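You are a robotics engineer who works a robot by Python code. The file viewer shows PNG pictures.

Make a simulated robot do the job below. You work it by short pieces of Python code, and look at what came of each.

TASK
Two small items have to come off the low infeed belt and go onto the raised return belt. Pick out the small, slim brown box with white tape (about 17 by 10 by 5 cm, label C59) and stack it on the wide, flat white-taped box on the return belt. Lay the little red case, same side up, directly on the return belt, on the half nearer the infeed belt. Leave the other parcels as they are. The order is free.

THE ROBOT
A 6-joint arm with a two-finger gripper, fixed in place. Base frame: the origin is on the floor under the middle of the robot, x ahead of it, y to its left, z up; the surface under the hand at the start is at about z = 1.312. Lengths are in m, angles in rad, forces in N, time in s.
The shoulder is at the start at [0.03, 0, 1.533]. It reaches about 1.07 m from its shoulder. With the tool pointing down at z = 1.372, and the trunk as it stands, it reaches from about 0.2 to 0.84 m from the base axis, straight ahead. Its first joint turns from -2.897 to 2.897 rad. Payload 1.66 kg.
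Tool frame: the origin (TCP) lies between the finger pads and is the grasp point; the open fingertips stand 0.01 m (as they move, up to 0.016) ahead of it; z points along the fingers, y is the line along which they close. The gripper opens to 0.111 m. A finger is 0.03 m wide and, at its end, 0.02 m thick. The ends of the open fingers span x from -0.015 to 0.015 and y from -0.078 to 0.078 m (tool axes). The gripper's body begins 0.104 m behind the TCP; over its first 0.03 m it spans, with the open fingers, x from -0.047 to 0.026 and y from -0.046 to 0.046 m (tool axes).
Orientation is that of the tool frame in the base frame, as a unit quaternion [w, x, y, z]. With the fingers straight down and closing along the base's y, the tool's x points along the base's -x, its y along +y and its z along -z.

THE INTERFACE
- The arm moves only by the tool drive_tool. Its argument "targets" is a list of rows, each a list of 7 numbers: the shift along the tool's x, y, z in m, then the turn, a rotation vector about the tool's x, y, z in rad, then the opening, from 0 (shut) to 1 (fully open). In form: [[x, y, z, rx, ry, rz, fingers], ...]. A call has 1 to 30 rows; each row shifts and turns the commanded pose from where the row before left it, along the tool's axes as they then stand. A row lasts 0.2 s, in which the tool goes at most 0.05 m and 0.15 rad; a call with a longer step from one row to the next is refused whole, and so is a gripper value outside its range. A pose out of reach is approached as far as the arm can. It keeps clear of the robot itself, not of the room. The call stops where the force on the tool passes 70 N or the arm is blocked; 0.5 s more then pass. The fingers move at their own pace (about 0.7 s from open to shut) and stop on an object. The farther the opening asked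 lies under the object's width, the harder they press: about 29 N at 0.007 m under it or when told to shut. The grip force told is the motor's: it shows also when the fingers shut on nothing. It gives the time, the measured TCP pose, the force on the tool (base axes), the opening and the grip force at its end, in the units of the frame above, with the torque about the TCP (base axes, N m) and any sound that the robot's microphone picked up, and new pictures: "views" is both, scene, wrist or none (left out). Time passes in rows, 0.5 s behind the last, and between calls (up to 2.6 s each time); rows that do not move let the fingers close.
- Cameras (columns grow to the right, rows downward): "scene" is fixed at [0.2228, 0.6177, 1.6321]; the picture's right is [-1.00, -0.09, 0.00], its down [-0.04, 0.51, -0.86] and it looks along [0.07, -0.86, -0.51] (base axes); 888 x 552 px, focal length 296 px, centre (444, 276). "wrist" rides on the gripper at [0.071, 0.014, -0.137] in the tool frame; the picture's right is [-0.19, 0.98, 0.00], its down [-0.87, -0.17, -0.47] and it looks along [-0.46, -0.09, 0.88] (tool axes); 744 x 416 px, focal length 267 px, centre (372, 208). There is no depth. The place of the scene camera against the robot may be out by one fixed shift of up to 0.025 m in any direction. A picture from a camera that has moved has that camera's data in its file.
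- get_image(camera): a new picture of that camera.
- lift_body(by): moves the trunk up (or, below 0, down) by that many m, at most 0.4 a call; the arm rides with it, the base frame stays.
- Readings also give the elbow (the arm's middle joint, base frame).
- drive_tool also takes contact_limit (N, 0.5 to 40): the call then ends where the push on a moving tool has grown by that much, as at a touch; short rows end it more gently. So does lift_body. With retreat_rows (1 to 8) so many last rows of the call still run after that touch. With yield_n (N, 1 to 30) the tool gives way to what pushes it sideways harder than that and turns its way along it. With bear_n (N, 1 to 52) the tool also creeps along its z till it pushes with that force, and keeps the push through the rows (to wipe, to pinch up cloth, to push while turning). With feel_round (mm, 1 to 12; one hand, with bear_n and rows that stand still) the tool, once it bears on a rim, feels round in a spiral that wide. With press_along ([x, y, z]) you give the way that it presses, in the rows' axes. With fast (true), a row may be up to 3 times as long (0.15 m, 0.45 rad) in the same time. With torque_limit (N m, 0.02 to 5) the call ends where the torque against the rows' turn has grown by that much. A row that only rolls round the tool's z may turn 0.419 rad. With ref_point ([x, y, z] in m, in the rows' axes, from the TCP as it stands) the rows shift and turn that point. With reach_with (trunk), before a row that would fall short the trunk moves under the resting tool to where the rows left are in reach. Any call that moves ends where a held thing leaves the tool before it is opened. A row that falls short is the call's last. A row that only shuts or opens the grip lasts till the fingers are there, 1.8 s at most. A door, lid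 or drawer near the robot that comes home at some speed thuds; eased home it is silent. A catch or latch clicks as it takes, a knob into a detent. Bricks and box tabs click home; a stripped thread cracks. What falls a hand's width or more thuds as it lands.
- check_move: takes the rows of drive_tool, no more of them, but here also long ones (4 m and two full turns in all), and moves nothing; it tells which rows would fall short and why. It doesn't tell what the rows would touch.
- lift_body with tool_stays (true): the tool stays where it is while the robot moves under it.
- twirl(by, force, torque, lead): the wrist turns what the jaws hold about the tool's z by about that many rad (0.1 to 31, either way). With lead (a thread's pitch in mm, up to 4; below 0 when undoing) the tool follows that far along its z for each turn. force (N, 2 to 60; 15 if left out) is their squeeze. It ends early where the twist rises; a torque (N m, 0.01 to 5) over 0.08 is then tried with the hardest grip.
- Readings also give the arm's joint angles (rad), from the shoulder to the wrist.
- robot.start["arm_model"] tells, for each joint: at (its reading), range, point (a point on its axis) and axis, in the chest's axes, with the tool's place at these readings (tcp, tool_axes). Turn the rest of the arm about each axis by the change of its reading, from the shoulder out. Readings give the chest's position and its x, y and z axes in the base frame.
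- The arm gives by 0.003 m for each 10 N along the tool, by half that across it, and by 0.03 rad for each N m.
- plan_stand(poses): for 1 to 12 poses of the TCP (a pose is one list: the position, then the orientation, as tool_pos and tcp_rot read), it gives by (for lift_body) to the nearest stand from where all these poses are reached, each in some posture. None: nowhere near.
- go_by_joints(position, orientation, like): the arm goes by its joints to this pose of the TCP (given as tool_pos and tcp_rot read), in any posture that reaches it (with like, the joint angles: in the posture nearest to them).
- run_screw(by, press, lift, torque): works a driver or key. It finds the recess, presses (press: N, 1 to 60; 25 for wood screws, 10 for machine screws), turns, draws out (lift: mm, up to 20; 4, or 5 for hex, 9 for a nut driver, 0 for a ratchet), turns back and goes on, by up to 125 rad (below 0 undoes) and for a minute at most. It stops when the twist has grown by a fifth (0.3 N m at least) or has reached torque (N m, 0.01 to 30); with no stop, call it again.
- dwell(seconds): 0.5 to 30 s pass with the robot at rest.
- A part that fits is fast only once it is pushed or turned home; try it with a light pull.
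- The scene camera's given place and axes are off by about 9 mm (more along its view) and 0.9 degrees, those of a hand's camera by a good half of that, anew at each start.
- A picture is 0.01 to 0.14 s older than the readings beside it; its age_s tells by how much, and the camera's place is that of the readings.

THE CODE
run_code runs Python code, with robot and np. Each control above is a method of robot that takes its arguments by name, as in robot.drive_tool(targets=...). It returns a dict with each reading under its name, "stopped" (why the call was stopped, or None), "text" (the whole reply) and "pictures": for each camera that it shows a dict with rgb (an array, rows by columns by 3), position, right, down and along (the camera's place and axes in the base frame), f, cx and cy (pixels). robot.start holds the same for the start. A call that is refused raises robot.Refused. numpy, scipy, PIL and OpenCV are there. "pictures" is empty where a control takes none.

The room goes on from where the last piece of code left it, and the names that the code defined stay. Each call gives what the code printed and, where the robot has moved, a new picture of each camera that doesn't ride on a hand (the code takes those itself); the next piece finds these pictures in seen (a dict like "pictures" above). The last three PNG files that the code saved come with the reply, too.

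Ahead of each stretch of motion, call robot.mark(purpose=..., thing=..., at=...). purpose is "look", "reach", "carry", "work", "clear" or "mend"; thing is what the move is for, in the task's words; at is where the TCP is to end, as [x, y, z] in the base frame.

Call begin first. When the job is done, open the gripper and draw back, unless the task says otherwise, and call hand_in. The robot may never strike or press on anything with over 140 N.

Request:
begin()

```text
The code runs in /workdir/runs/start0.
time: 0.0
tool_pos: [0.4484, -0.1839, 1.641]
tcp_rot: [0.0, 0.0, 1.0, 0.0]
ft_force: [-0.5, -0.1, 0.5]
ft_torque: [-0.02, 0.0, 0.01]
finger_gap: 0.1108
gripper_force: 0.1
joint angles: [0.414, 0.031, 0.0, 1.62, 0.0, 1.571, -0.414]
elbow: [0.0416, -0.0036, 1.909]
trunk travel left (down, up): [-0.531, 0.059]
chest position: [0.0003, -0.0011, 1.5337]
chest axes: [[1.0, 0.0, 0.0], [0.0, 1.0, 0.0], [0.0, 0.0, 1.0]]
at 0 s; pictures: scene
```

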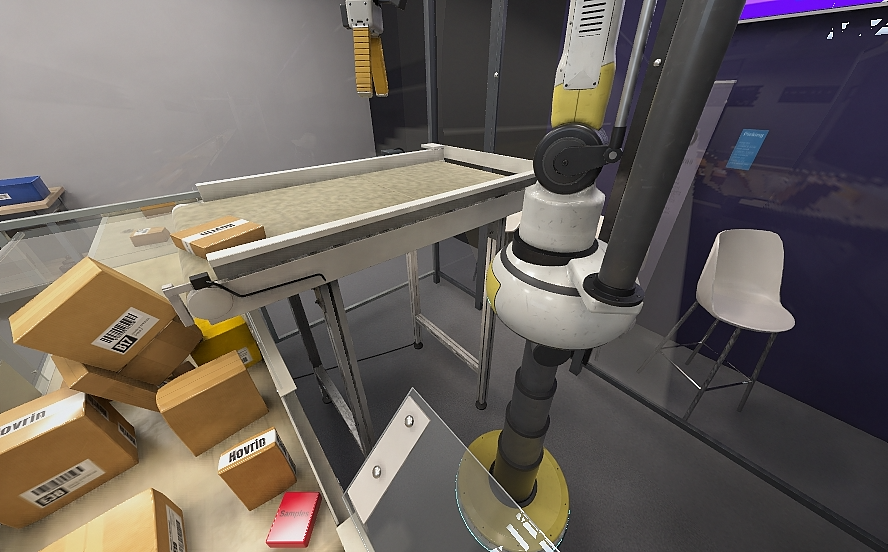

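```python
from PIL import Image
import json
print(robot.start.keys())
print(robot.start['arm_model'])
s=robot.get_image(camera='scene'); w=robot.get_image(camera='wrist')
print(s['text']); print(w['text'])
S0=s['pictures']['scene']; W0=w['pictures']['wrist']
for p in (S0,W0): print({k:v for k,v in p.items() if k!='rgb'})
Image.fromarray(S0['rgb']).resize((1776,1104),Image.LANCZOS).save('s0.png')
Image.fromarray(W0['rgb']).resize((1488,832),Image.LANCZOS).save('w0.png')
```

```text
dict_keys(['stopped', 'text', 'time', 'tool_pos', 'tcp_rot', 'ft_force', 'ft_torque', 'finger_gap', 'gripper_force', 'joint angles', 'elbow', 'trunk travel left (down, up)', 'chest position', 'chest axes', 'pictures', 'arm_model'])
{'at': [0.41312, 0.03159, 0.0, 1.62001, 0.0, 1.5708, -0.41329], 'range': [[-2.86234, 2.86234], [-0.90757, 1.46608], [0.0, 0.0], [0.48869, 2.9147], [-2.86234, 2.86234], [-2.00713, 2.00713], [-3.00197, 3.00197]], 'point': [[0.03, 0.0, -0.1675], [0.03, 0.0, 0.0], [0.0333, -0.0014, 0.1123], [0.0408, -0.0047, 0.3742], [0.357, -0.1434, 0.3572], [0.4485, -0.1835, 0.3572], [0.4485, -0.1835, 0.2922]], 'axis': [[0.0, 0.0, -1.0], [0.0, 0.0, 0.0], [0.0, 0.0, 0.0], [0.0, 0.0, 0.0], [0.9158, -0.4015, 0.0], [0.4015, 0.9158, 0.0], [0.0, -0.0001, -1.0]], 'slides': [False, False, False, False, False, False, False], 'tcp': [0.4485, -0.1835, 0.1074], 'tool_axes': [[-1.0, 0.0, 0.0], [0.0, 1.0, -0.0001], [0.0, -0.0001, -1.0]]}
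taken
taken
{'position': array([0.2228, 0.6177, 1.6321]), 'right': array([-0.9962, -0.0874,  0.    ]), 'down': array([-0.0448,  0.5109, -0.8585]), 'along': array([ 0.075 , -0.8552, -0.5129]), 'f': 296.0, 'cx': 444.0, 'cy': 276.0, 'age_s': 0.058}
{'position': array([ 0.3766, -0.1697,  1.7785]), 'right': array([1.889e-01, 9.820e-01, 5.000e-04]), 'down': array([ 0.866 , -0.1669,  0.4715]), 'along': array([ 0.4631, -0.0886, -0.8819]), 'f': 267.1, 'cx': 372.0, 'cy': 208.0, 'age_s': 0.053}
at 0 s; pictures: s0.png, w0.png
```

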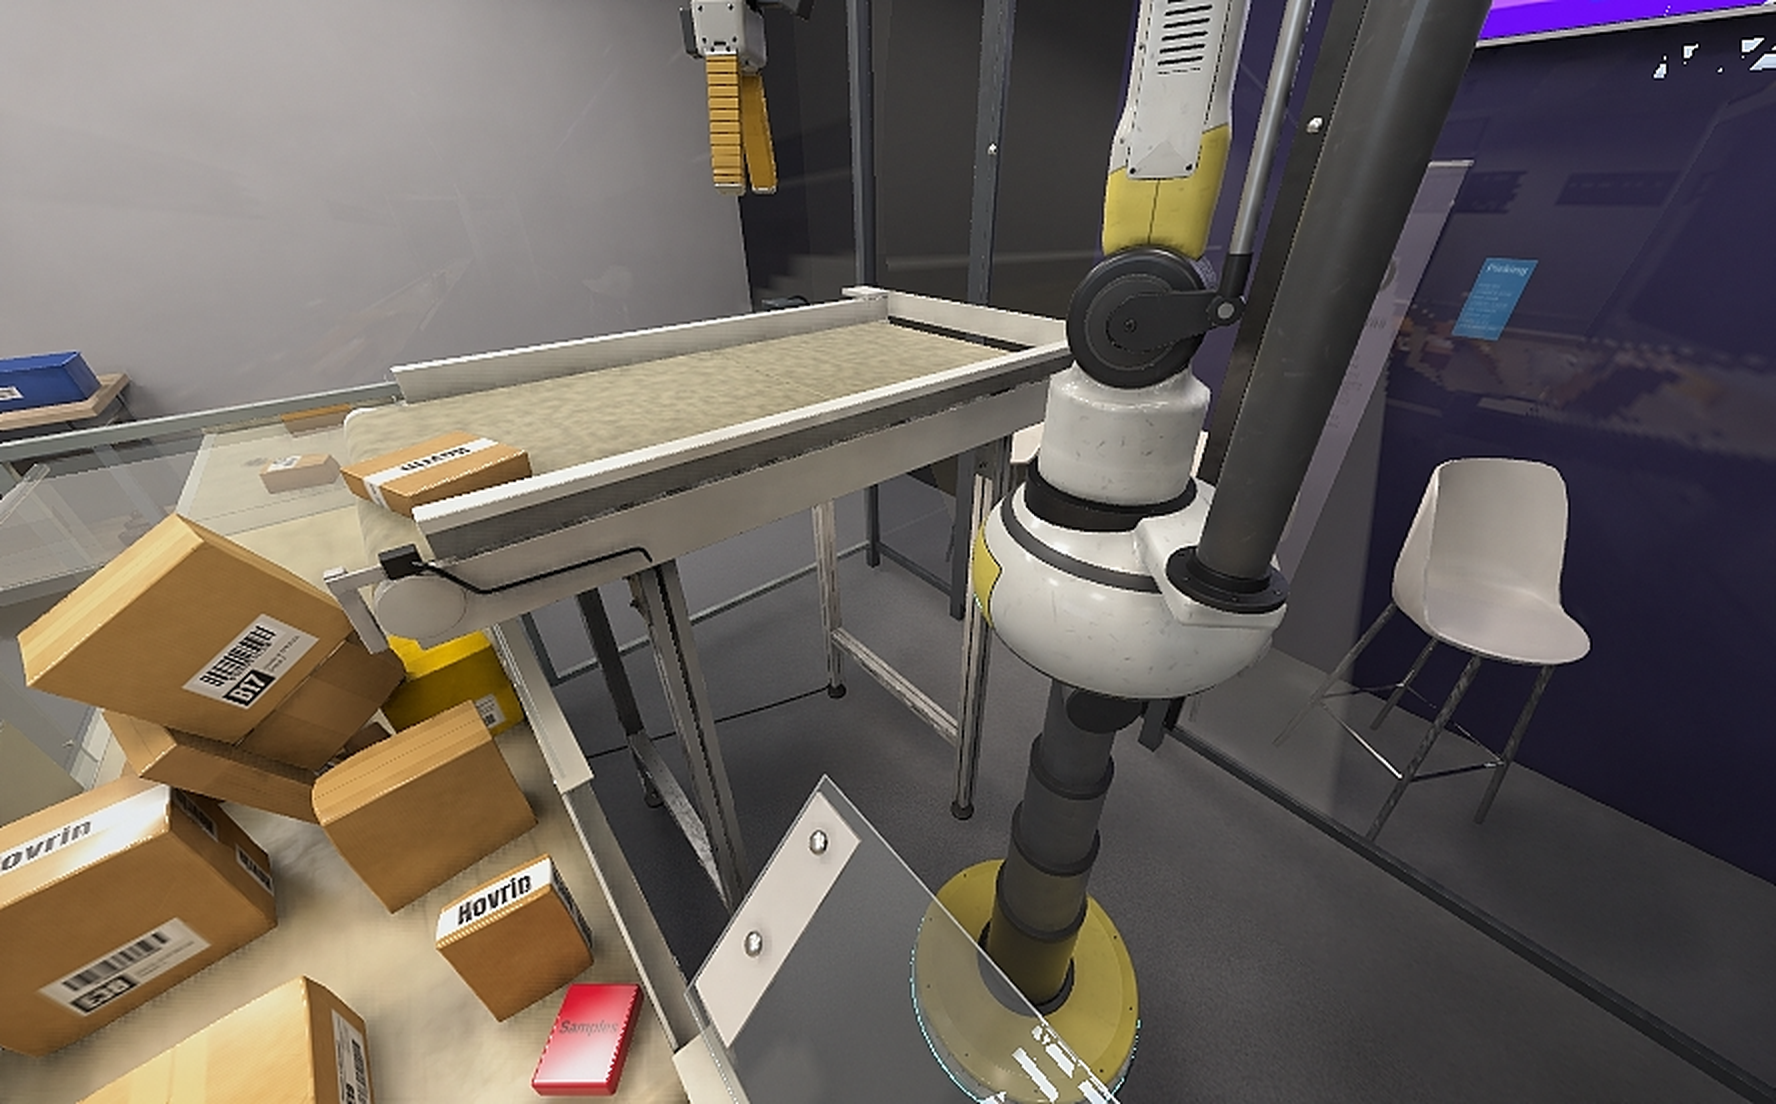

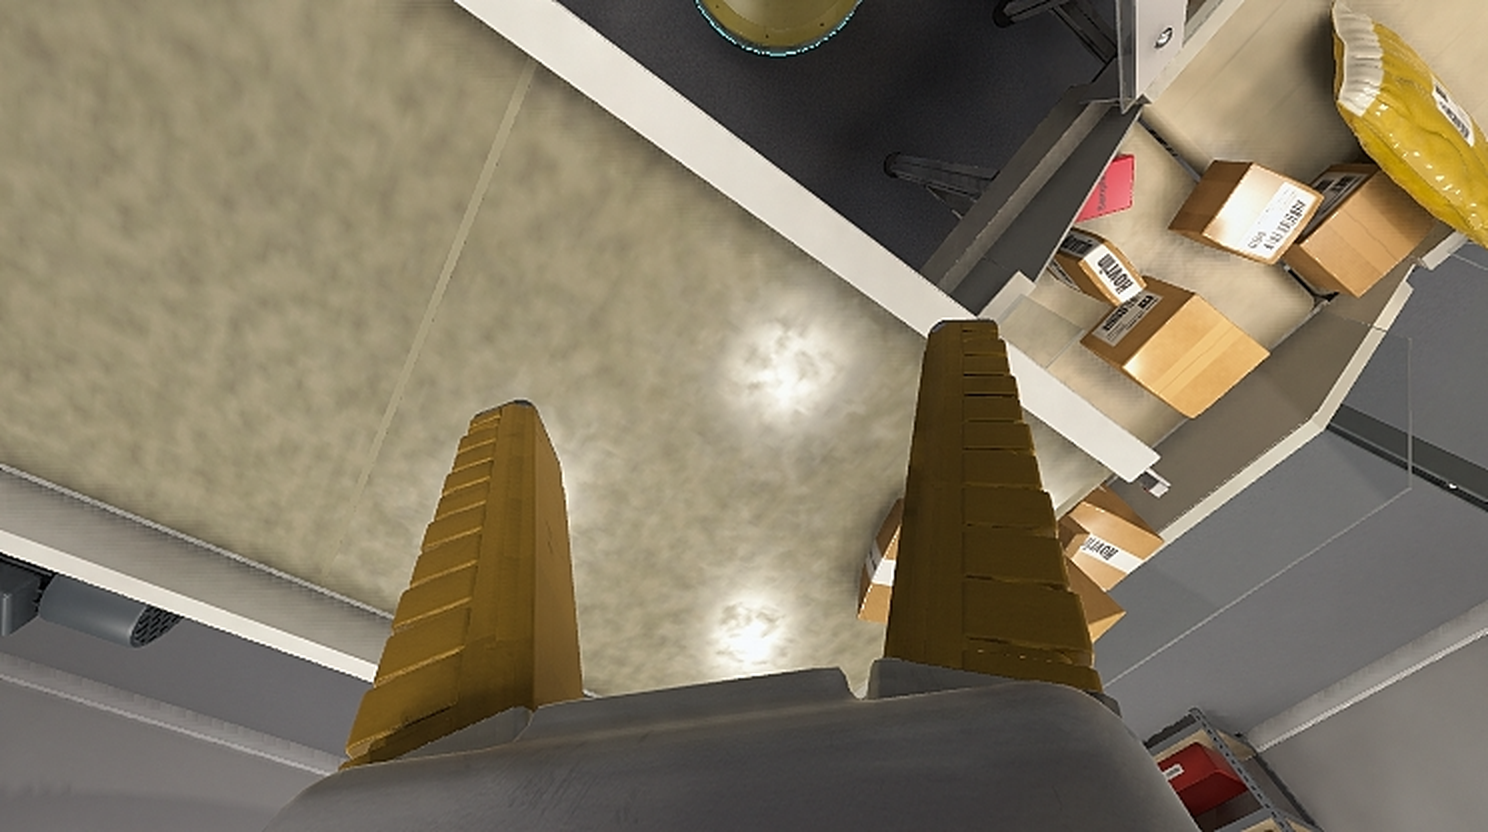

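```python
from PIL import ImageDraw
def crop(p,box,k,name,grid=10):
    im=Image.fromarray(p['rgb']).crop(box).resize(((box[2]-box[0])*k,(box[3]-box[1])*k),Image.BICUBIC)
    d=ImageDraw.Draw(im)
    for x in range((box[0]//grid+1)*grid,box[2],grid):
        X=(x-box[0]+.5)*k; d.line([(X,0),(X,8)],fill=(0,255,255)); 
        if x%(2*grid)==0: d.text((X-8,9),str(x),fill=(0,255,255))
    for y in range((box[1]//grid+1)*grid,box[3],grid):
        Y=(y-box[1]+.5)*k; d.line([(0,Y),(8,Y)],fill=(0,255,255));
        if y%(2*grid)==0: d.text((10,Y-5),str(y),fill=(0,255,255))
    im.save(name); return im
def ray(p,u,v):
    d=np.array(p['along'])+(u-p['cx'])/p['f']*np.array(p['right'])+(v-p['cy'])/p['f']*np.array(p['down'])
    return np.array(p['position']),d/np.linalg.norm(d)
def atz(p,u,v,z):
    o,d=ray(p,u,v); return o+d*(z-o[2])/d[2]
def proj(p,X):
    r=np.array(X)-p['position']; z=r@p['along']
    return np.array([p['cx']+p['f']*(r@p['right'])/z,p['cy']+p['f']*(r@p['down'])/z]).T
def tri(*obs):
    A=np.zeros((3,3));b=np.zeros(3);R=[]
    for p,u,v in obs:
        o,d=ray(p,u,v);M=np.eye(3)-np.outer(d,d);A+=M;b+=M@o;R.append((o,M))
    X=np.linalg.solve(A,b)
    return X,[round(float(np.linalg.norm(M@(X-o))),4) for o,M in R]
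np.set_printoptions(precision=4,suppress=True)
crop(S0,(200,410,350,552),8,'a.png'); crop(W0,(500,55,640,185),8,'b.png'); crop(S0,(150,180,300,310),8,'c.png')
```

```text
at 0 s; pictures: a.png, b.png, c.png
```

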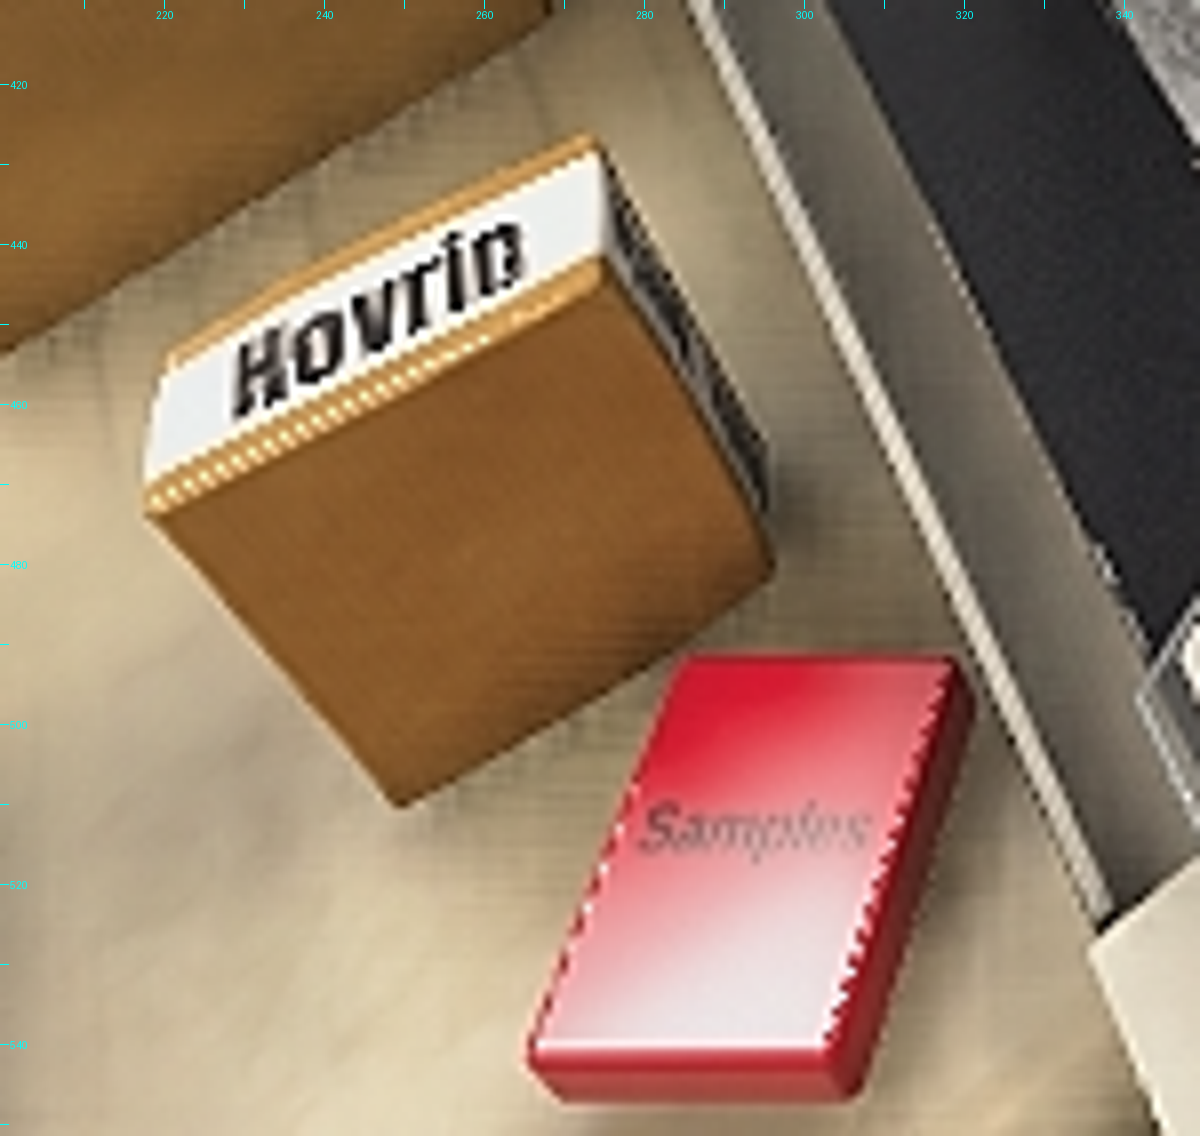

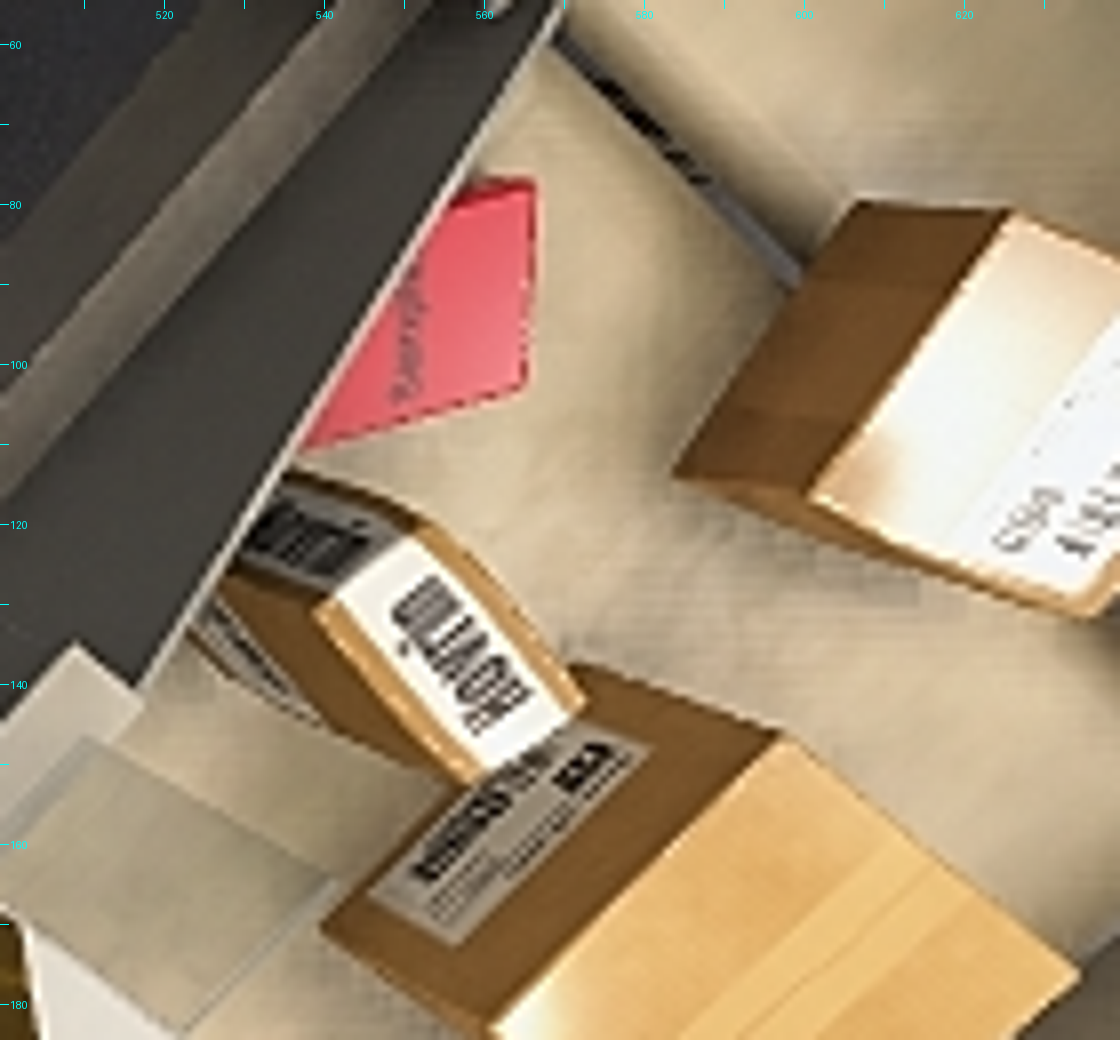

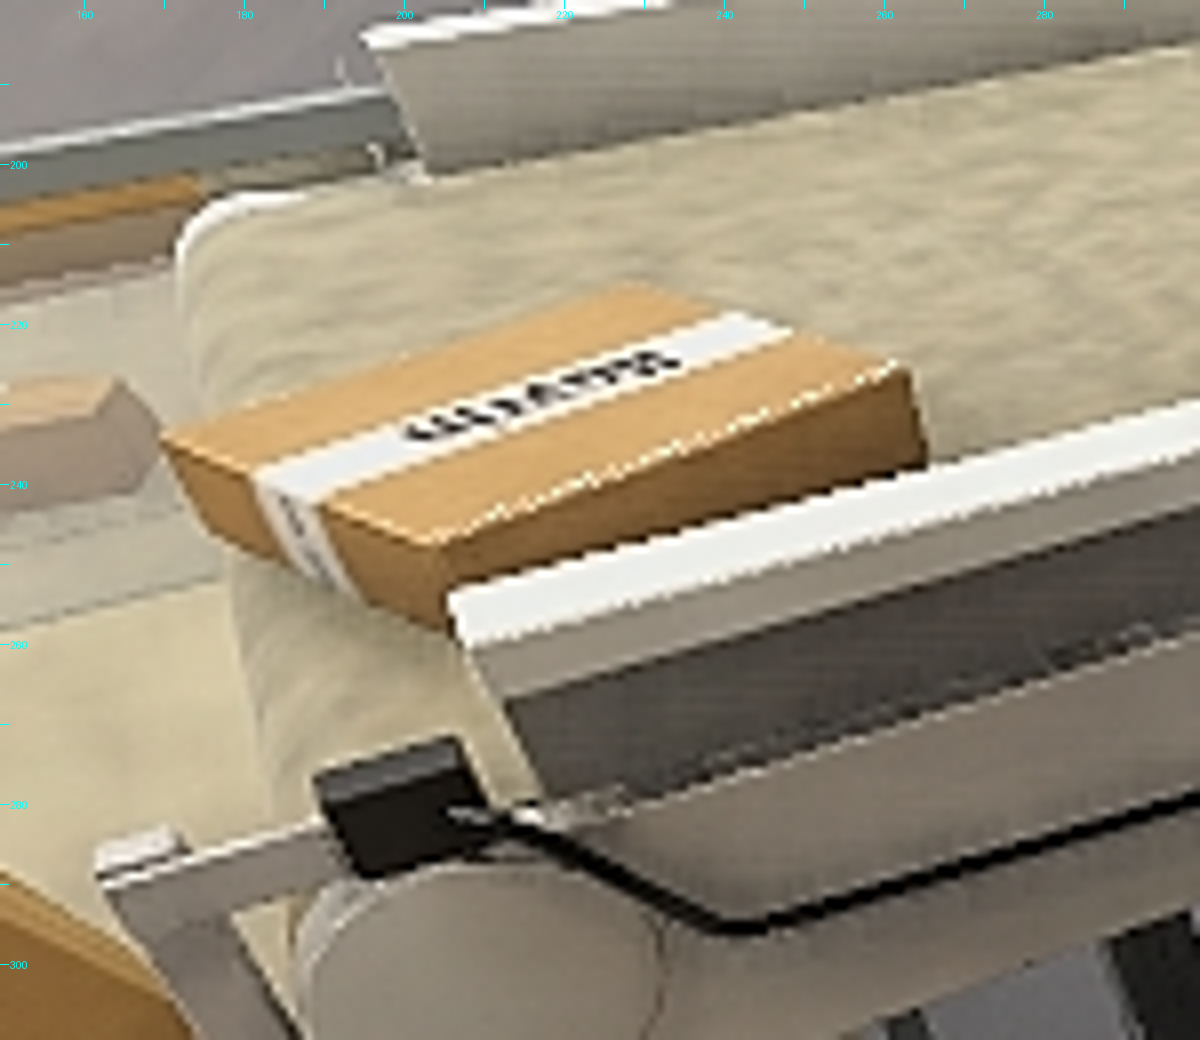

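```python
def A(x,y): return (S0,200+x/8-.5,410+y/8-.5)
def B(x,y): return (W0,500+x/8-.5,55+y/8-.5)
def C(x,y): return (S0,150+x/8-.5,180+y/8-.5)
print('box far-right',tri(A(592,133),B(313,607)))
print('box near-right',tri(A(604,280),B(425,522)))
print('box near-left',tri(A(145,515),B(588,703)))
print('red near-left',tri(A(528,1050),B(526,388)))
print('red near-right',tri(A(828,1050),B(536,185)))
crop(W0,(570,60,744,200),7,'a.png'); crop(W0,(420,200,600,340),7,'b.png'); crop(S0,(0,240,300,552),4,'c.png')
```

```text
box far-right (array([0.6272, 0.2618, 1.0137]), [0.0034, 0.0034])
box near-right (array([0.6043, 0.2983, 1.0104]), [0.002, 0.002])
box near-left (array([0.6803, 0.3628, 1.0123]), [0.0022, 0.0022])
red near-left (array([0.5974, 0.4132, 0.8748]), [0.0012, 0.0012])
red near-right (array([0.5227, 0.4066, 0.8746]), [0.0014, 0.0014])
at 0 s; pictures: a.png, b.png, c.png
```

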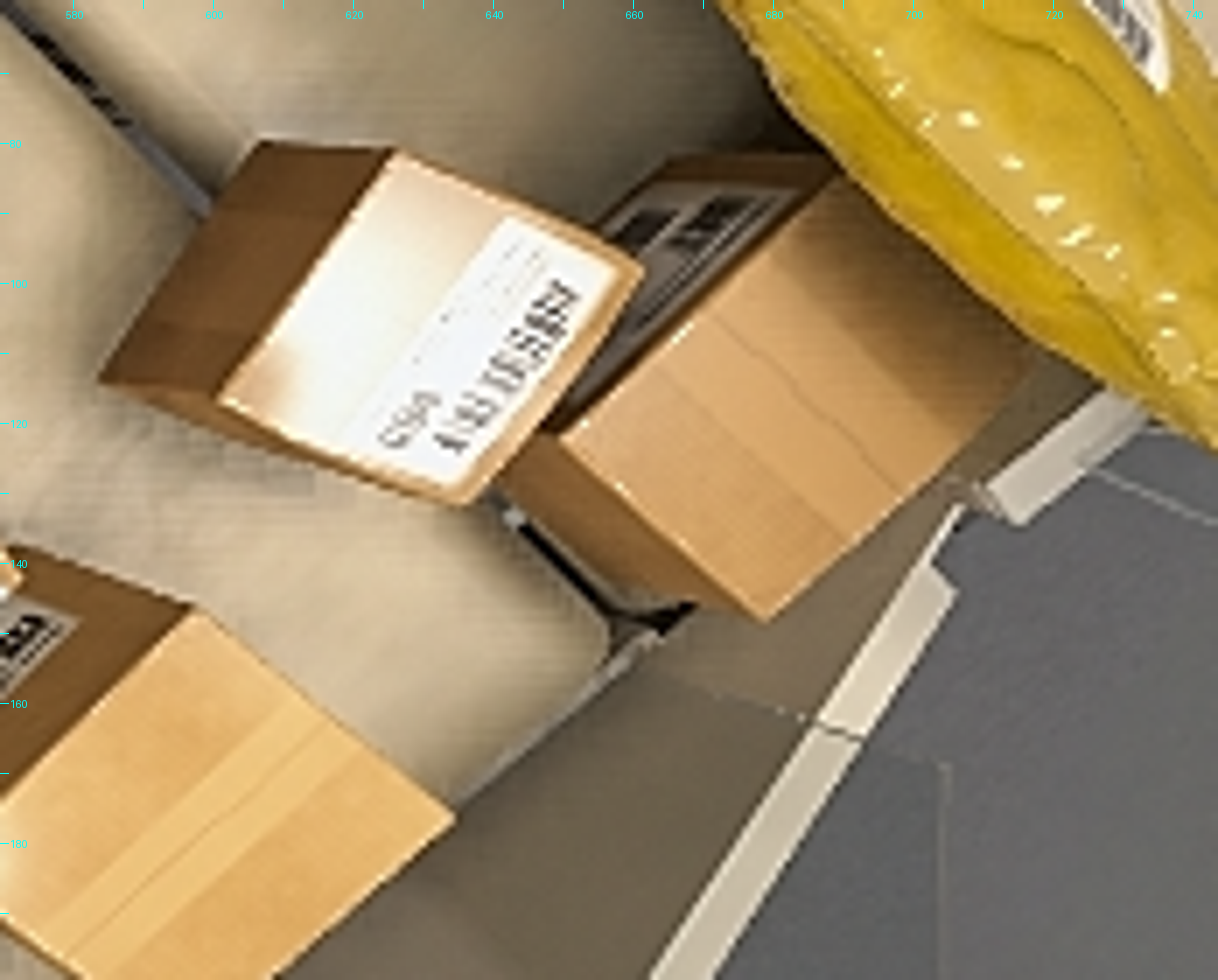

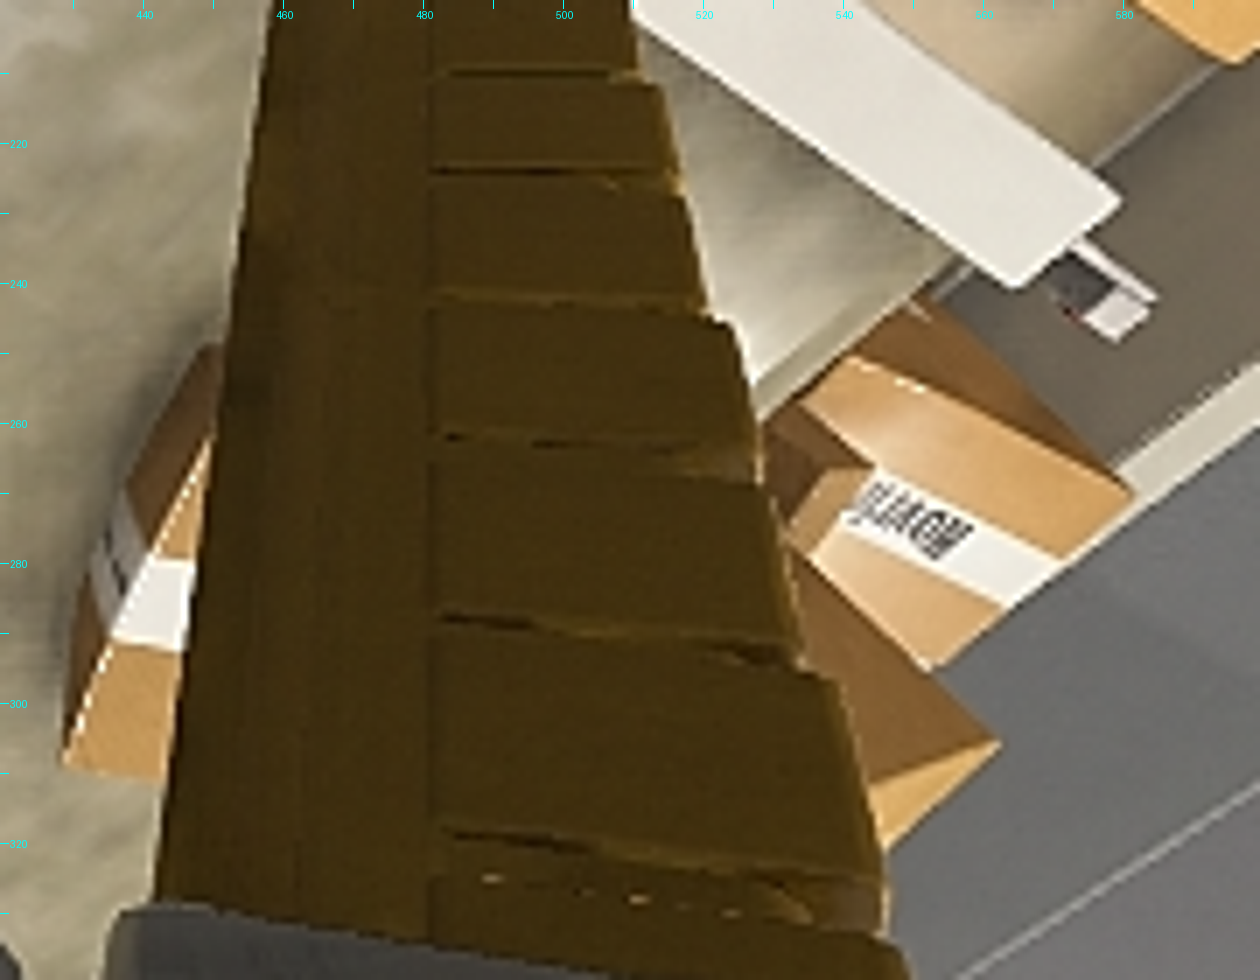

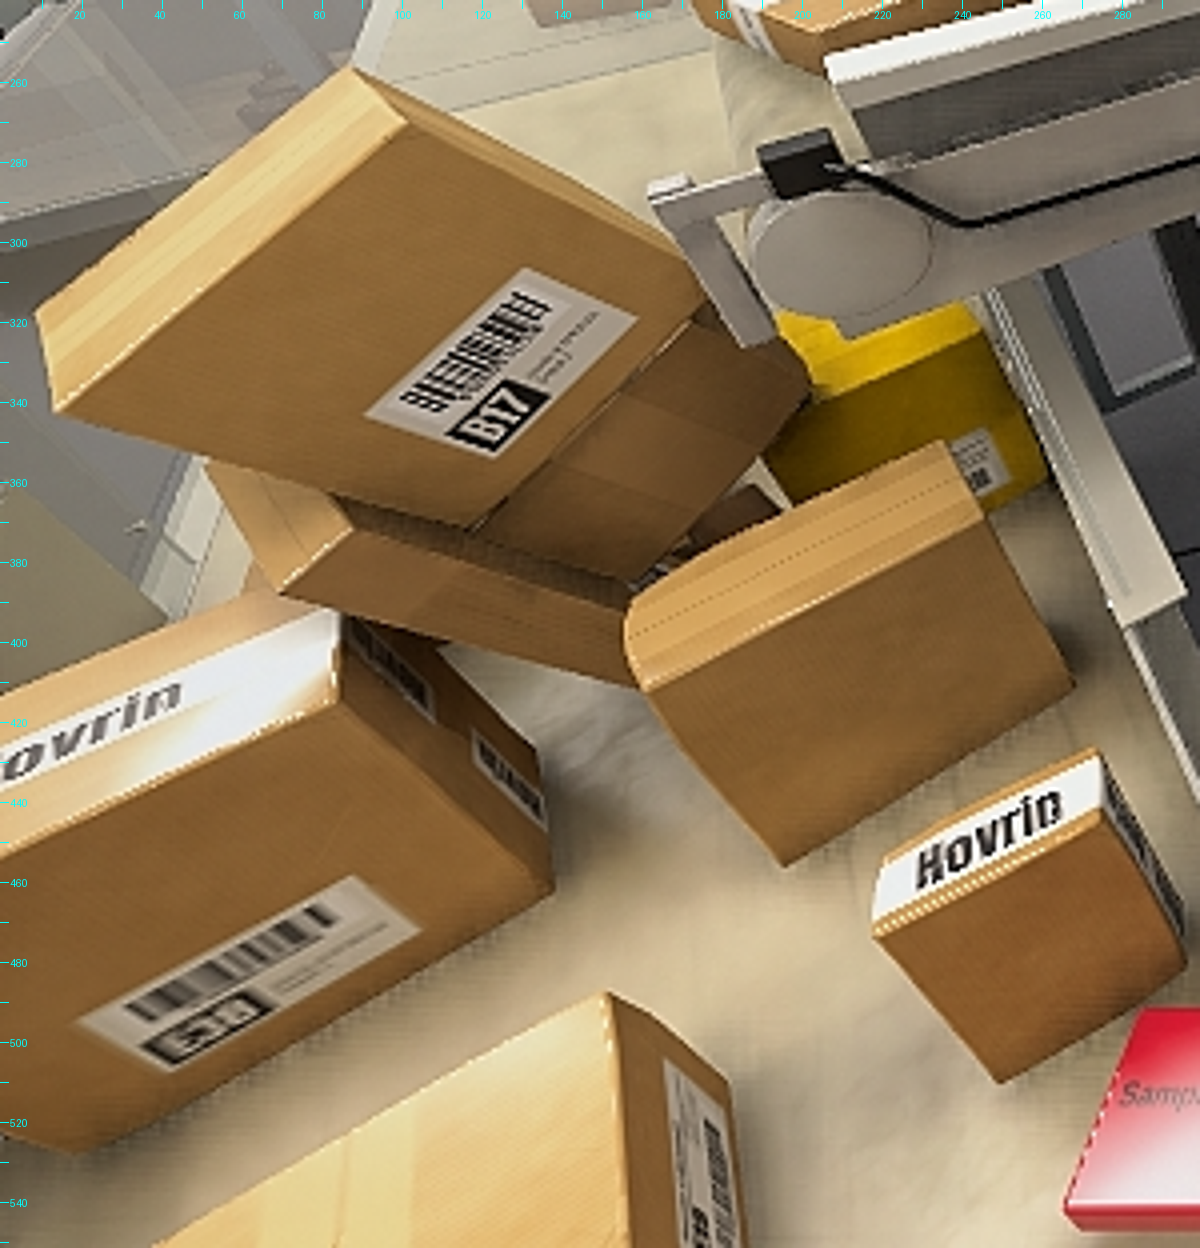

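```python
def D(x,y): return (W0,420+x/7-.5,200+y/7-.5)
print('flat far-right',tri(C(632,282),D(65,765)))
print('flat tape far',tri(C(742,314),D(112,640)))
print('flat tape near',tri(C(795,332),D(155,560)))
print('rail end in',tri(C(448,597),D(1015,288)))
print('rail end out',tri(C(462,645),D(1120,203)))
for z in (1.34,1.35,1.36):
    print(z,[atz(*C(*q),z) for q in [(163,438),(632,282),(905,365),(432,548)]])
crop(S0,(330,120,560,260),6,'a.png'); crop(S0,(270,330,560,552),5,'b.png'); crop(W0,(420,0,660,200),6,'c.png')
```

```text
flat far-right (array([ 0.8942, -0.1325,  1.3477]), [0.0064, 0.0064])
flat tape far (array([ 0.8413, -0.113 ,  1.3455]), [0.0052, 0.0052])
flat tape near (array([ 0.8105, -0.0972,  1.3457]), [0.0057, 0.0057])
rail end in (array([0.7361, 0.1344, 1.3653]), [0.0047, 0.0047])
rail end out (array([0.7131, 0.1577, 1.3652]), [0.0048, 0.0048])
1.34 [array([ 0.9712, -0.0132,  1.34  ]), array([ 0.9281, -0.1641,  1.34  ]), array([ 0.777 , -0.0934,  1.34  ]), array([0.8241, 0.0544, 1.34  ])]
1.35 [array([0.9456, 0.0084, 1.35  ]), array([ 0.904 , -0.1373,  1.35  ]), array([ 0.758 , -0.0691,  1.35  ]), array([0.8035, 0.0737, 1.35  ])]
1.36 [array([0.92, 0.03, 1.36]), array([ 0.8798, -0.1106,  1.36  ]), array([ 0.739 , -0.0447,  1.36  ]), array([0.7829, 0.093 , 1.36  ])]
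at 0 s; pictures: a.png, b.png, c.png
```

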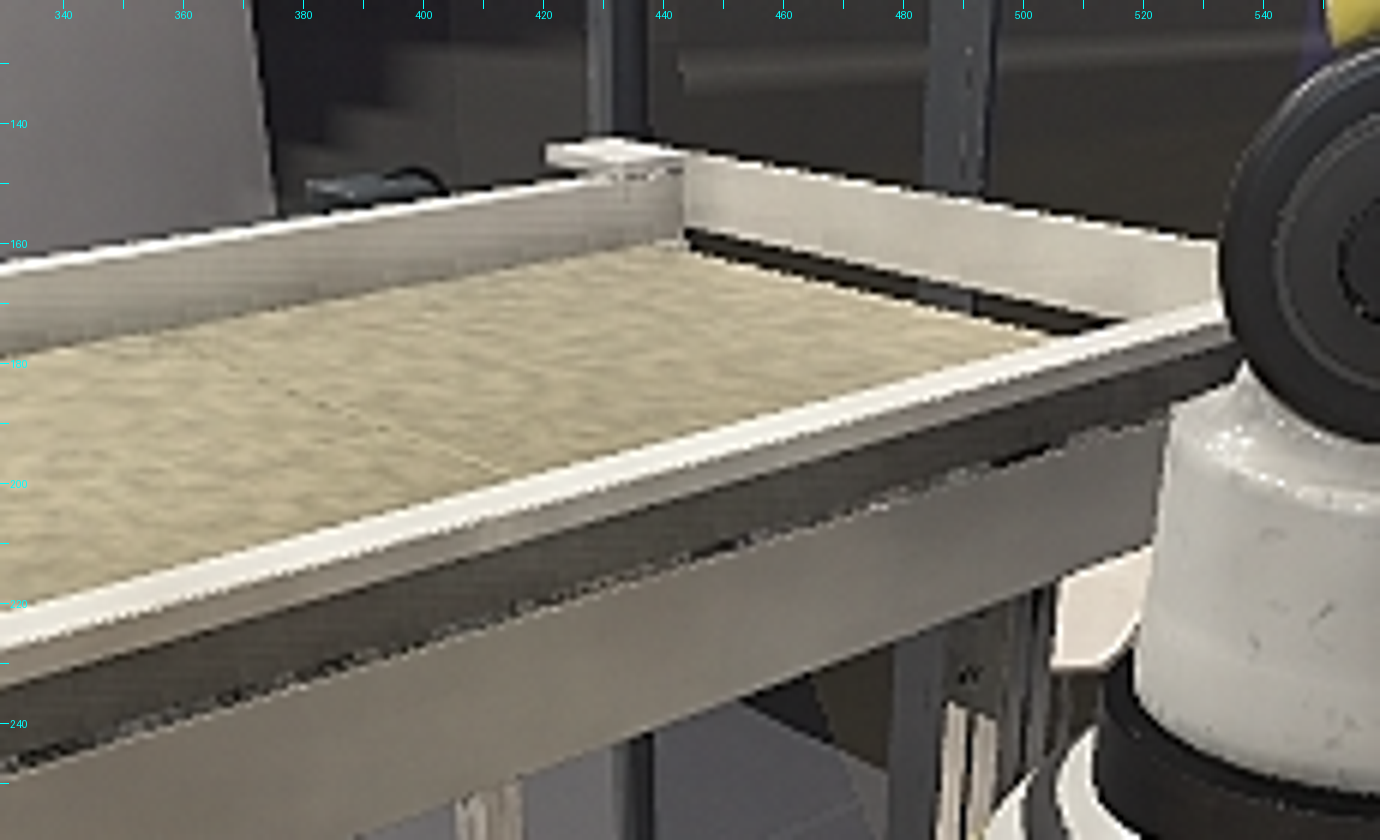

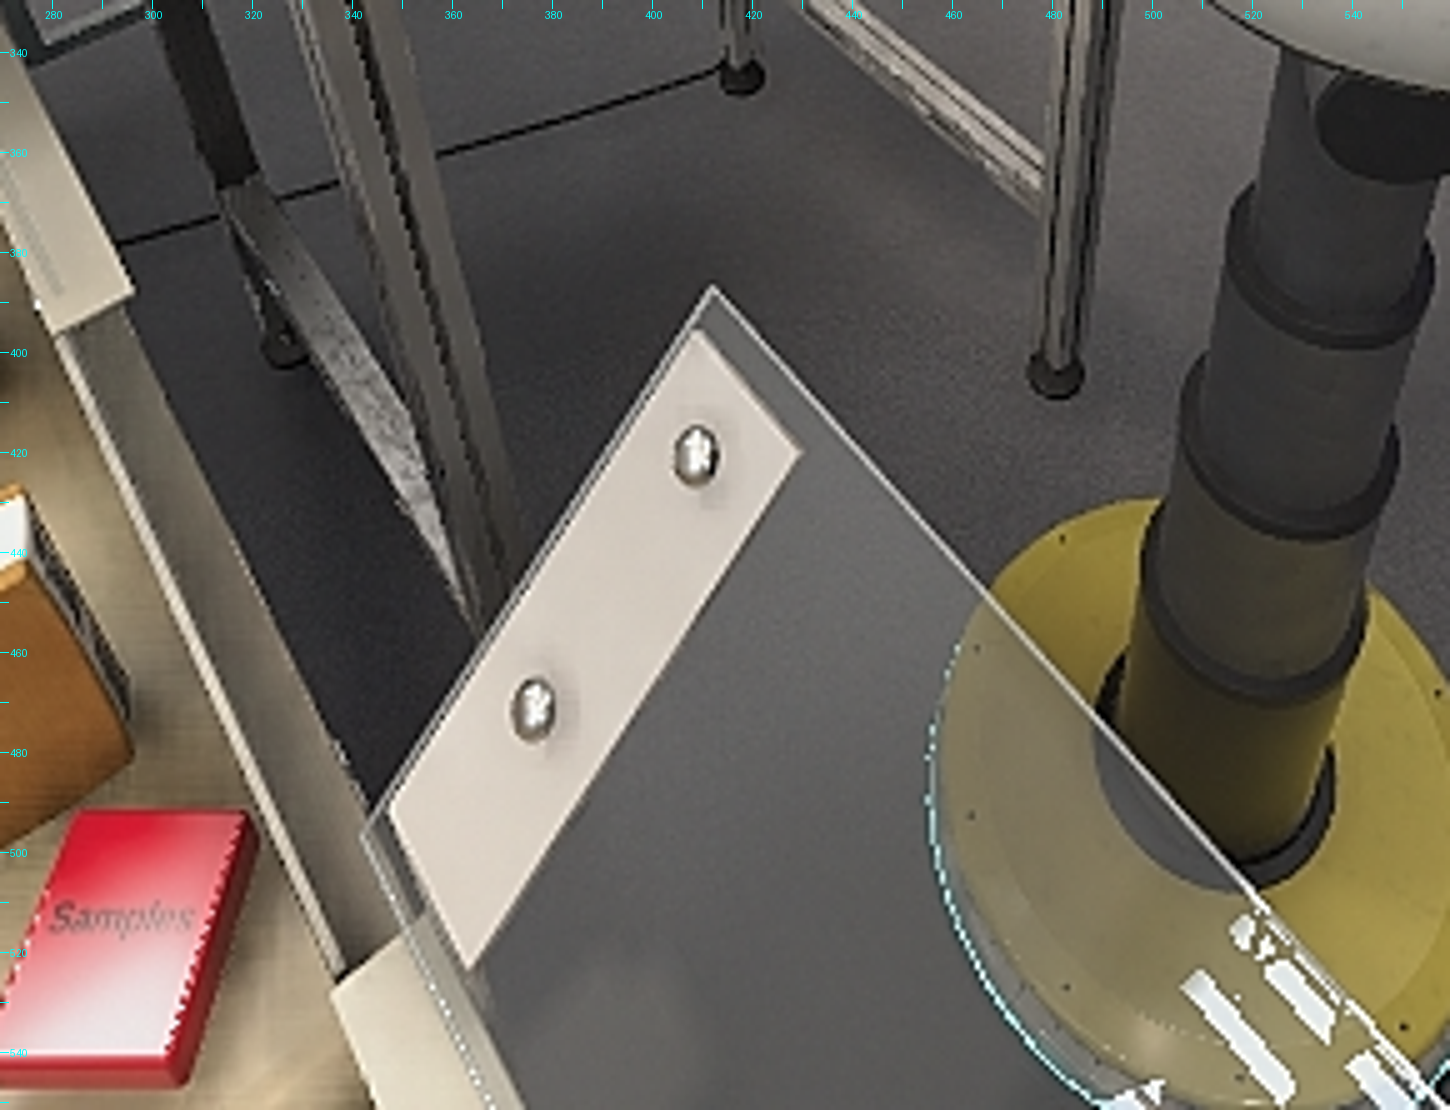

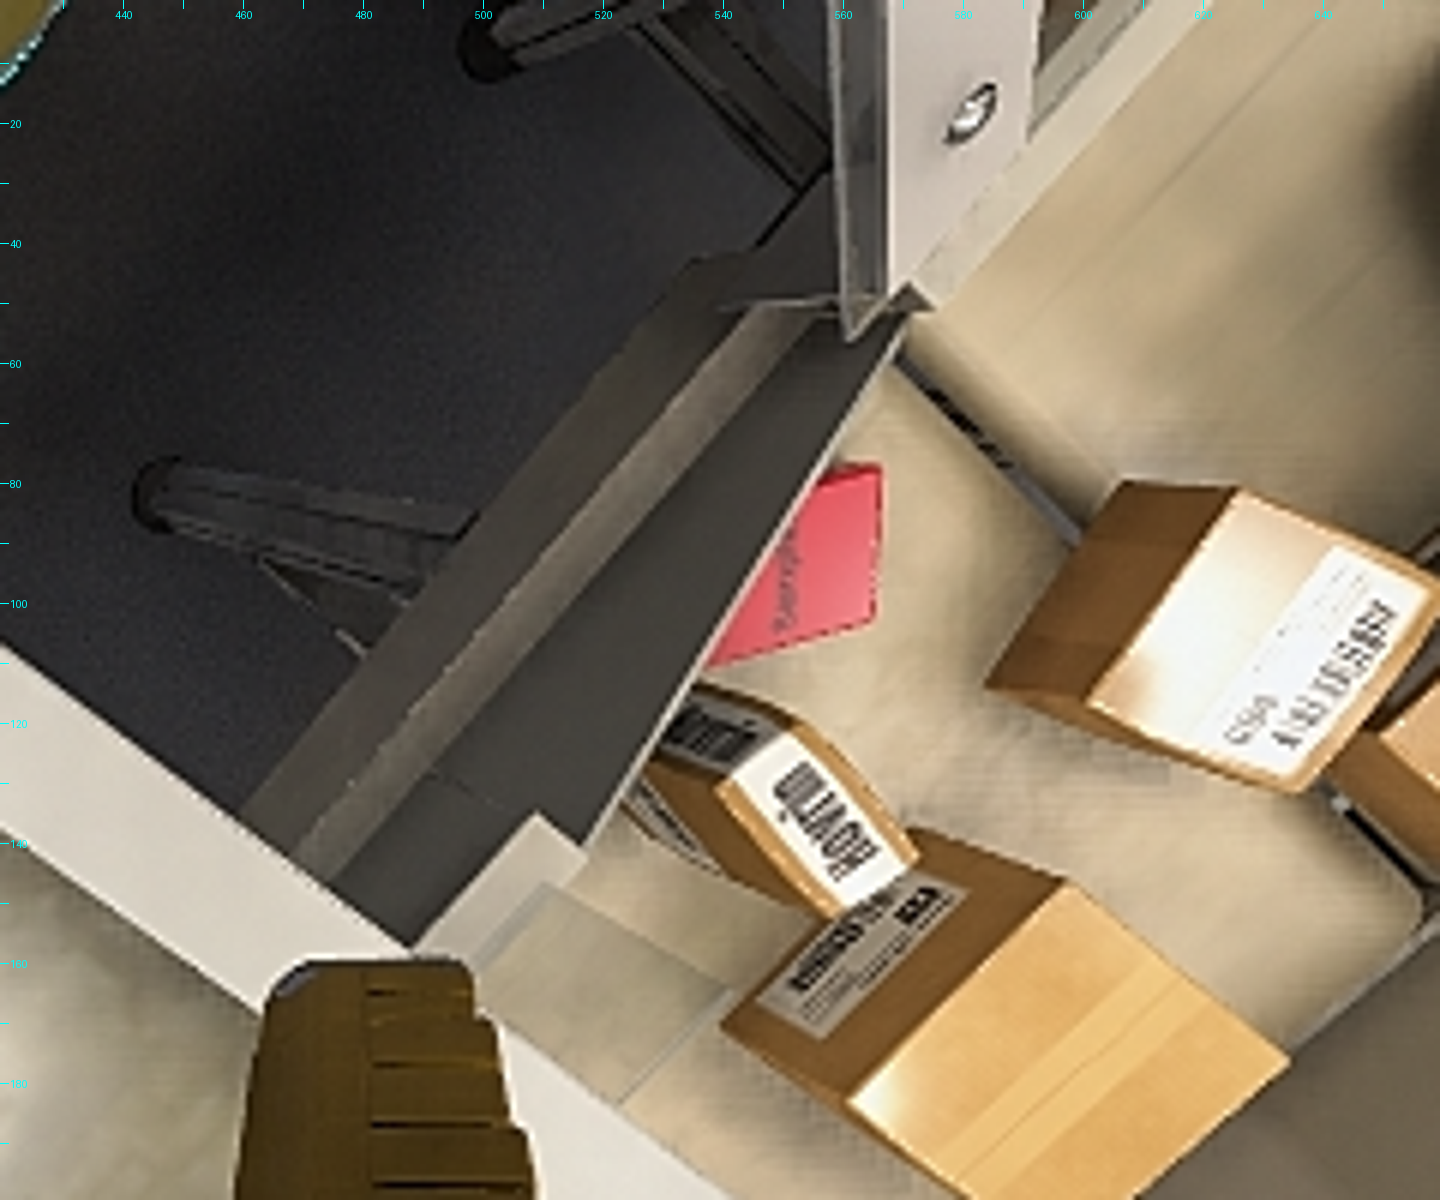

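```python
def E(x,y): return (S0,270+x/5-.5,330+y/5-.5)
def F(x,y): return (W0,420+x/6-.5,y/6-.5)
def G(x,y): return (S0,330+x/6-.5,120+y/6-.5)
def H(x,y): return (S0,x/4-.5,240+y/4-.5)
print('flange in',tri(E(57,335),F(585,852)))
print('flange out',tri(E(135,291),F(538,812)))
print('flange2 in',tri(E(331,990),F(935,310)))
gb=tri(E(362,838),F(850,343));print('guard bottom',gb)
print('bolt',tri(E(534,710),F(972,113)))
for z in (1.2,1.25,1.3,1.35,1.4): print(z,'guard top',atz(*E(712,287),z),atz(*E(1450,1100),z),'glass2',atz(*F(735,985),z),atz(*F(620,1100),z))
print('glass2 base',atz(*F(545,880),1.03))
print('belt far corner',atz(*G(685,245),1.312),atz(*G(1040,335),1.312))
print('far rail end',atz(*C(425,180),1.312),atz(*C(365,40),1.365))
print('near rail',atz(*G(0,610),1.365),atz(*G(1215,305),1.365), atz(W0,228,0,1.365),atz(W0,277,0,1.365))
print('red top',[atz(*A(*q),.8747) for q in [(528,1050),(828,1050),(955,658),(684,658)]])
for z in (.84,.85,.86):print(z,'red bottom',[atz(*A(*q),z) for q in [(560,1104),(858,1102),(978,705)]],'box bottom',[atz(*A(*q),z) for q in [(400,810),(777,572)]])
print('neighbor bottom',[atz(*H(*q),.85) for q in [(785,866),(1076,685)]])
for z in (1.0,1.03,1.06):print('neighbor top',[atz(*H(*q),z) for q in [(645,692),(985,517),(942,440),(628,598)]])
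```

```text
flange in (array([0.6435, 0.1976, 1.0271]), [0.0036, 0.0036])
flange out (array([0.6183, 0.1729, 1.0305]), [0.0027, 0.0027])
flange2 in (array([0.4516, 0.3936, 0.9176]), [0.002, 0.002])
guard bottom (array([0.4559, 0.3482, 0.9309]), [0.0009, 0.0009])
bolt (array([0.3765, 0.3331, 1.0154]), [0.0023, 0.0023])
1.2 guard top [0.3089 0.2789 1.2   ] [0.1053 0.4797 1.2   ] glass2 [0.6415 0.1703 1.2   ] [0.6816 0.1312 1.2   ]
1.25 guard top [0.2989 0.3181 1.25  ] [0.1189 0.4956 1.25  ] glass2 [0.6186 0.1409 1.25  ] [0.6552 0.1052 1.25  ]
1.3 guard top [0.289  0.3573 1.3   ] [0.1325 0.5116 1.3   ] glass2 [0.5957 0.1115 1.3   ] [0.6288 0.0792 1.3   ]
1.35 guard top [0.279  0.3965 1.35  ] [0.1461 0.5276 1.35  ] glass2 [0.5728 0.0821 1.35  ] [0.6025 0.0532 1.35  ]
1.4 guard top [0.269  0.4357 1.4   ] [0.1597 0.5436 1.4   ] glass2 [0.5499 0.0527 1.4   ] [0.5761 0.0272 1.4   ]
glass2 base [0.6489 0.1768 1.03  ]
belt far corner [ 0.3917 -1.2852  1.312 ] [ 0.0667 -0.8983  1.312 ]
far rail end [ 1.1871 -0.3607  1.312 ] [ 1.2225 -0.3963  1.365 ]
near rail [ 0.5765 -0.0737  1.365 ] [-0.0427 -0.7584  1.365 ] [ 0.273  -0.3312  1.365 ] [ 0.2844 -0.2716  1.365 ]
red top [array([0.5987, 0.4134, 0.8747]), array([0.5241, 0.4068, 0.8747]), array([0.5311, 0.3211, 0.8747]), array([0.6069, 0.3278, 0.8747])]
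0.84 red bottom [array([0.6012, 0.4136, 0.84  ]), array([0.525 , 0.4065, 0.84  ]), array([0.5332, 0.3185, 0.84  ])] box bottom [array([0.6833, 0.3572, 0.84  ]), array([0.609 , 0.2902, 0.84  ])]
0.85 red bottom [array([0.5964, 0.4162, 0.85  ]), array([0.5212, 0.4092, 0.85  ]), array([0.5293, 0.3223, 0.85  ])] box bottom [array([0.6775, 0.3605, 0.85  ]), array([0.6041, 0.2944, 0.85  ])]
0.86 red bottom [array([0.5916, 0.4188, 0.86  ]), array([0.5174, 0.4118, 0.86  ]), array([0.5254, 0.326 , 0.86  ])] box bottom [array([0.6717, 0.3638, 0.86  ]), array([0.5993, 0.2985, 0.86  ])]
neighbor bottom [array([0.8903, 0.2616, 0.85  ]), array([0.7812, 0.1237, 0.85  ])]
neighbor top [array([0.9236, 0.2449, 1.    ]), array([0.8115, 0.1031, 1.    ]), array([0.8908, 0.0374, 1.    ]), array([0.9939, 0.1851, 1.    ])]
neighbor top [array([0.8904, 0.2626, 1.03  ]), array([0.7835, 0.1275, 1.03  ]), array([0.8591, 0.0649, 1.03  ]), array([0.9573, 0.2057, 1.03  ])]
neighbor top [array([0.8571, 0.2803, 1.06  ]), array([0.7556, 0.1519, 1.06  ]), array([0.8274, 0.0924, 1.06  ]), array([0.9207, 0.2262, 1.06  ])]
at 0 s; pictures: none, as the robot has not moved
```

```python
from scipy.spatial.transform import Rotation as Ro, Slerp
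R0=Ro.from_matrix(np.diag([-1.,1,-1]))
def RR(yaw,tilt=0,roll=0): return Ro.from_euler('z',yaw,degrees=True)*Ro.from_euler('y',-tilt,degrees=True)*Ro.from_euler('x',roll,degrees=True)*R0
def q2R(q): return Ro.from_quat([q[1],q[2],q[3],q[0]])
def R2q(R): q=R.as_quat(); return [float(q[3]),float(q[0]),float(q[1]),float(q[2])]
def pose(r): return np.array(r['tool_pos']),q2R(r['tcp_rot'])
def uw(p): return np.array([(p[0]+p[1])/2**.5,(p[0]-p[1])/2**.5,p[2]])
def rows_from(p,R,seq):
    out=[]
    for (p2,R2,g) in seq:
        out.append([*map(float,R.inv().apply(p2-p)),*map(float,(R.inv()*R2).as_rotvec()),float(g)]); p,R=p2,R2
    return out
def bez(P,n=400):
    from math import comb
    P=np.array(P,float);m=len(P)-1;t=np.linspace(0,1,n)[:,None]
    return sum(comb(m,i)*t**i*(1-t)**(m-i)*P[i] for i in range(m+1))
def path(curve,Ra,Rb,ga,gb,n,rs=(0,1),gs=(0,1),ramp=(3,3)):
    L=np.r_[0,np.cumsum(np.linalg.norm(np.diff(curve,axis=0),axis=1))]
    v=np.array([min(1,(i+.7)/ramp[0],(n-i-.3)/ramp[1]) for i in range(n)]); s=np.cumsum(v)/v.sum()
    sl=Slerp([0,1],Ro.concatenate([Ra,Rb]));seq=[]
    for si in s:
        p=np.array([np.interp(si*L[-1],L,curve[:,k]) for k in range(3)])
        a=np.clip((si-rs[0])/(rs[1]-rs[0]),0,1);a=.5*a+.5*(3*a*a-2*a**3)
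        b=np.clip((si-gs[0])/(gs[1]-gs[0]),0,1)
        seq.append((p,sl(float(np.clip(a,0,1))),ga+(gb-ga)*b))
    return seq
def mx(rows): r=np.array(rows); return len(r),np.linalg.norm(r[:,:3],axis=1).max(),np.linalg.norm(r[:,3:6],axis=1).max()
p0,Rs=pose(robot.start)
# finger shape in tool frame (edges on plane x=+0.015)
def intool(p,u,v,pp,R,x=.015):
    o,d=ray(p,u,v);o=R.inv().apply(o-pp);d=R.inv().apply(d);return o+d*(x-o[0])/d[0]
crop(W0,(160,140,580,400),3,'a.png');crop(S0,(325,0,425,110),9,'b.png')
for t in (0,12,15,18,22):
    print(t,robot.plan_stand(poses=[[.654,.312,.98]+R2q(RR(41,t)),[.85,-.035,1.485]+R2q(RR(-20,t)),[.84,-.03,1.56]+R2q(RR(-20,t)),[.565,.38,.86]+R2q(RR(5,0))])['text'])
```

```text
0 by: None
12 by: None
15 by: None
18 by: None
22 by: None
at 0 s; pictures: scene, a.png, b.png
```

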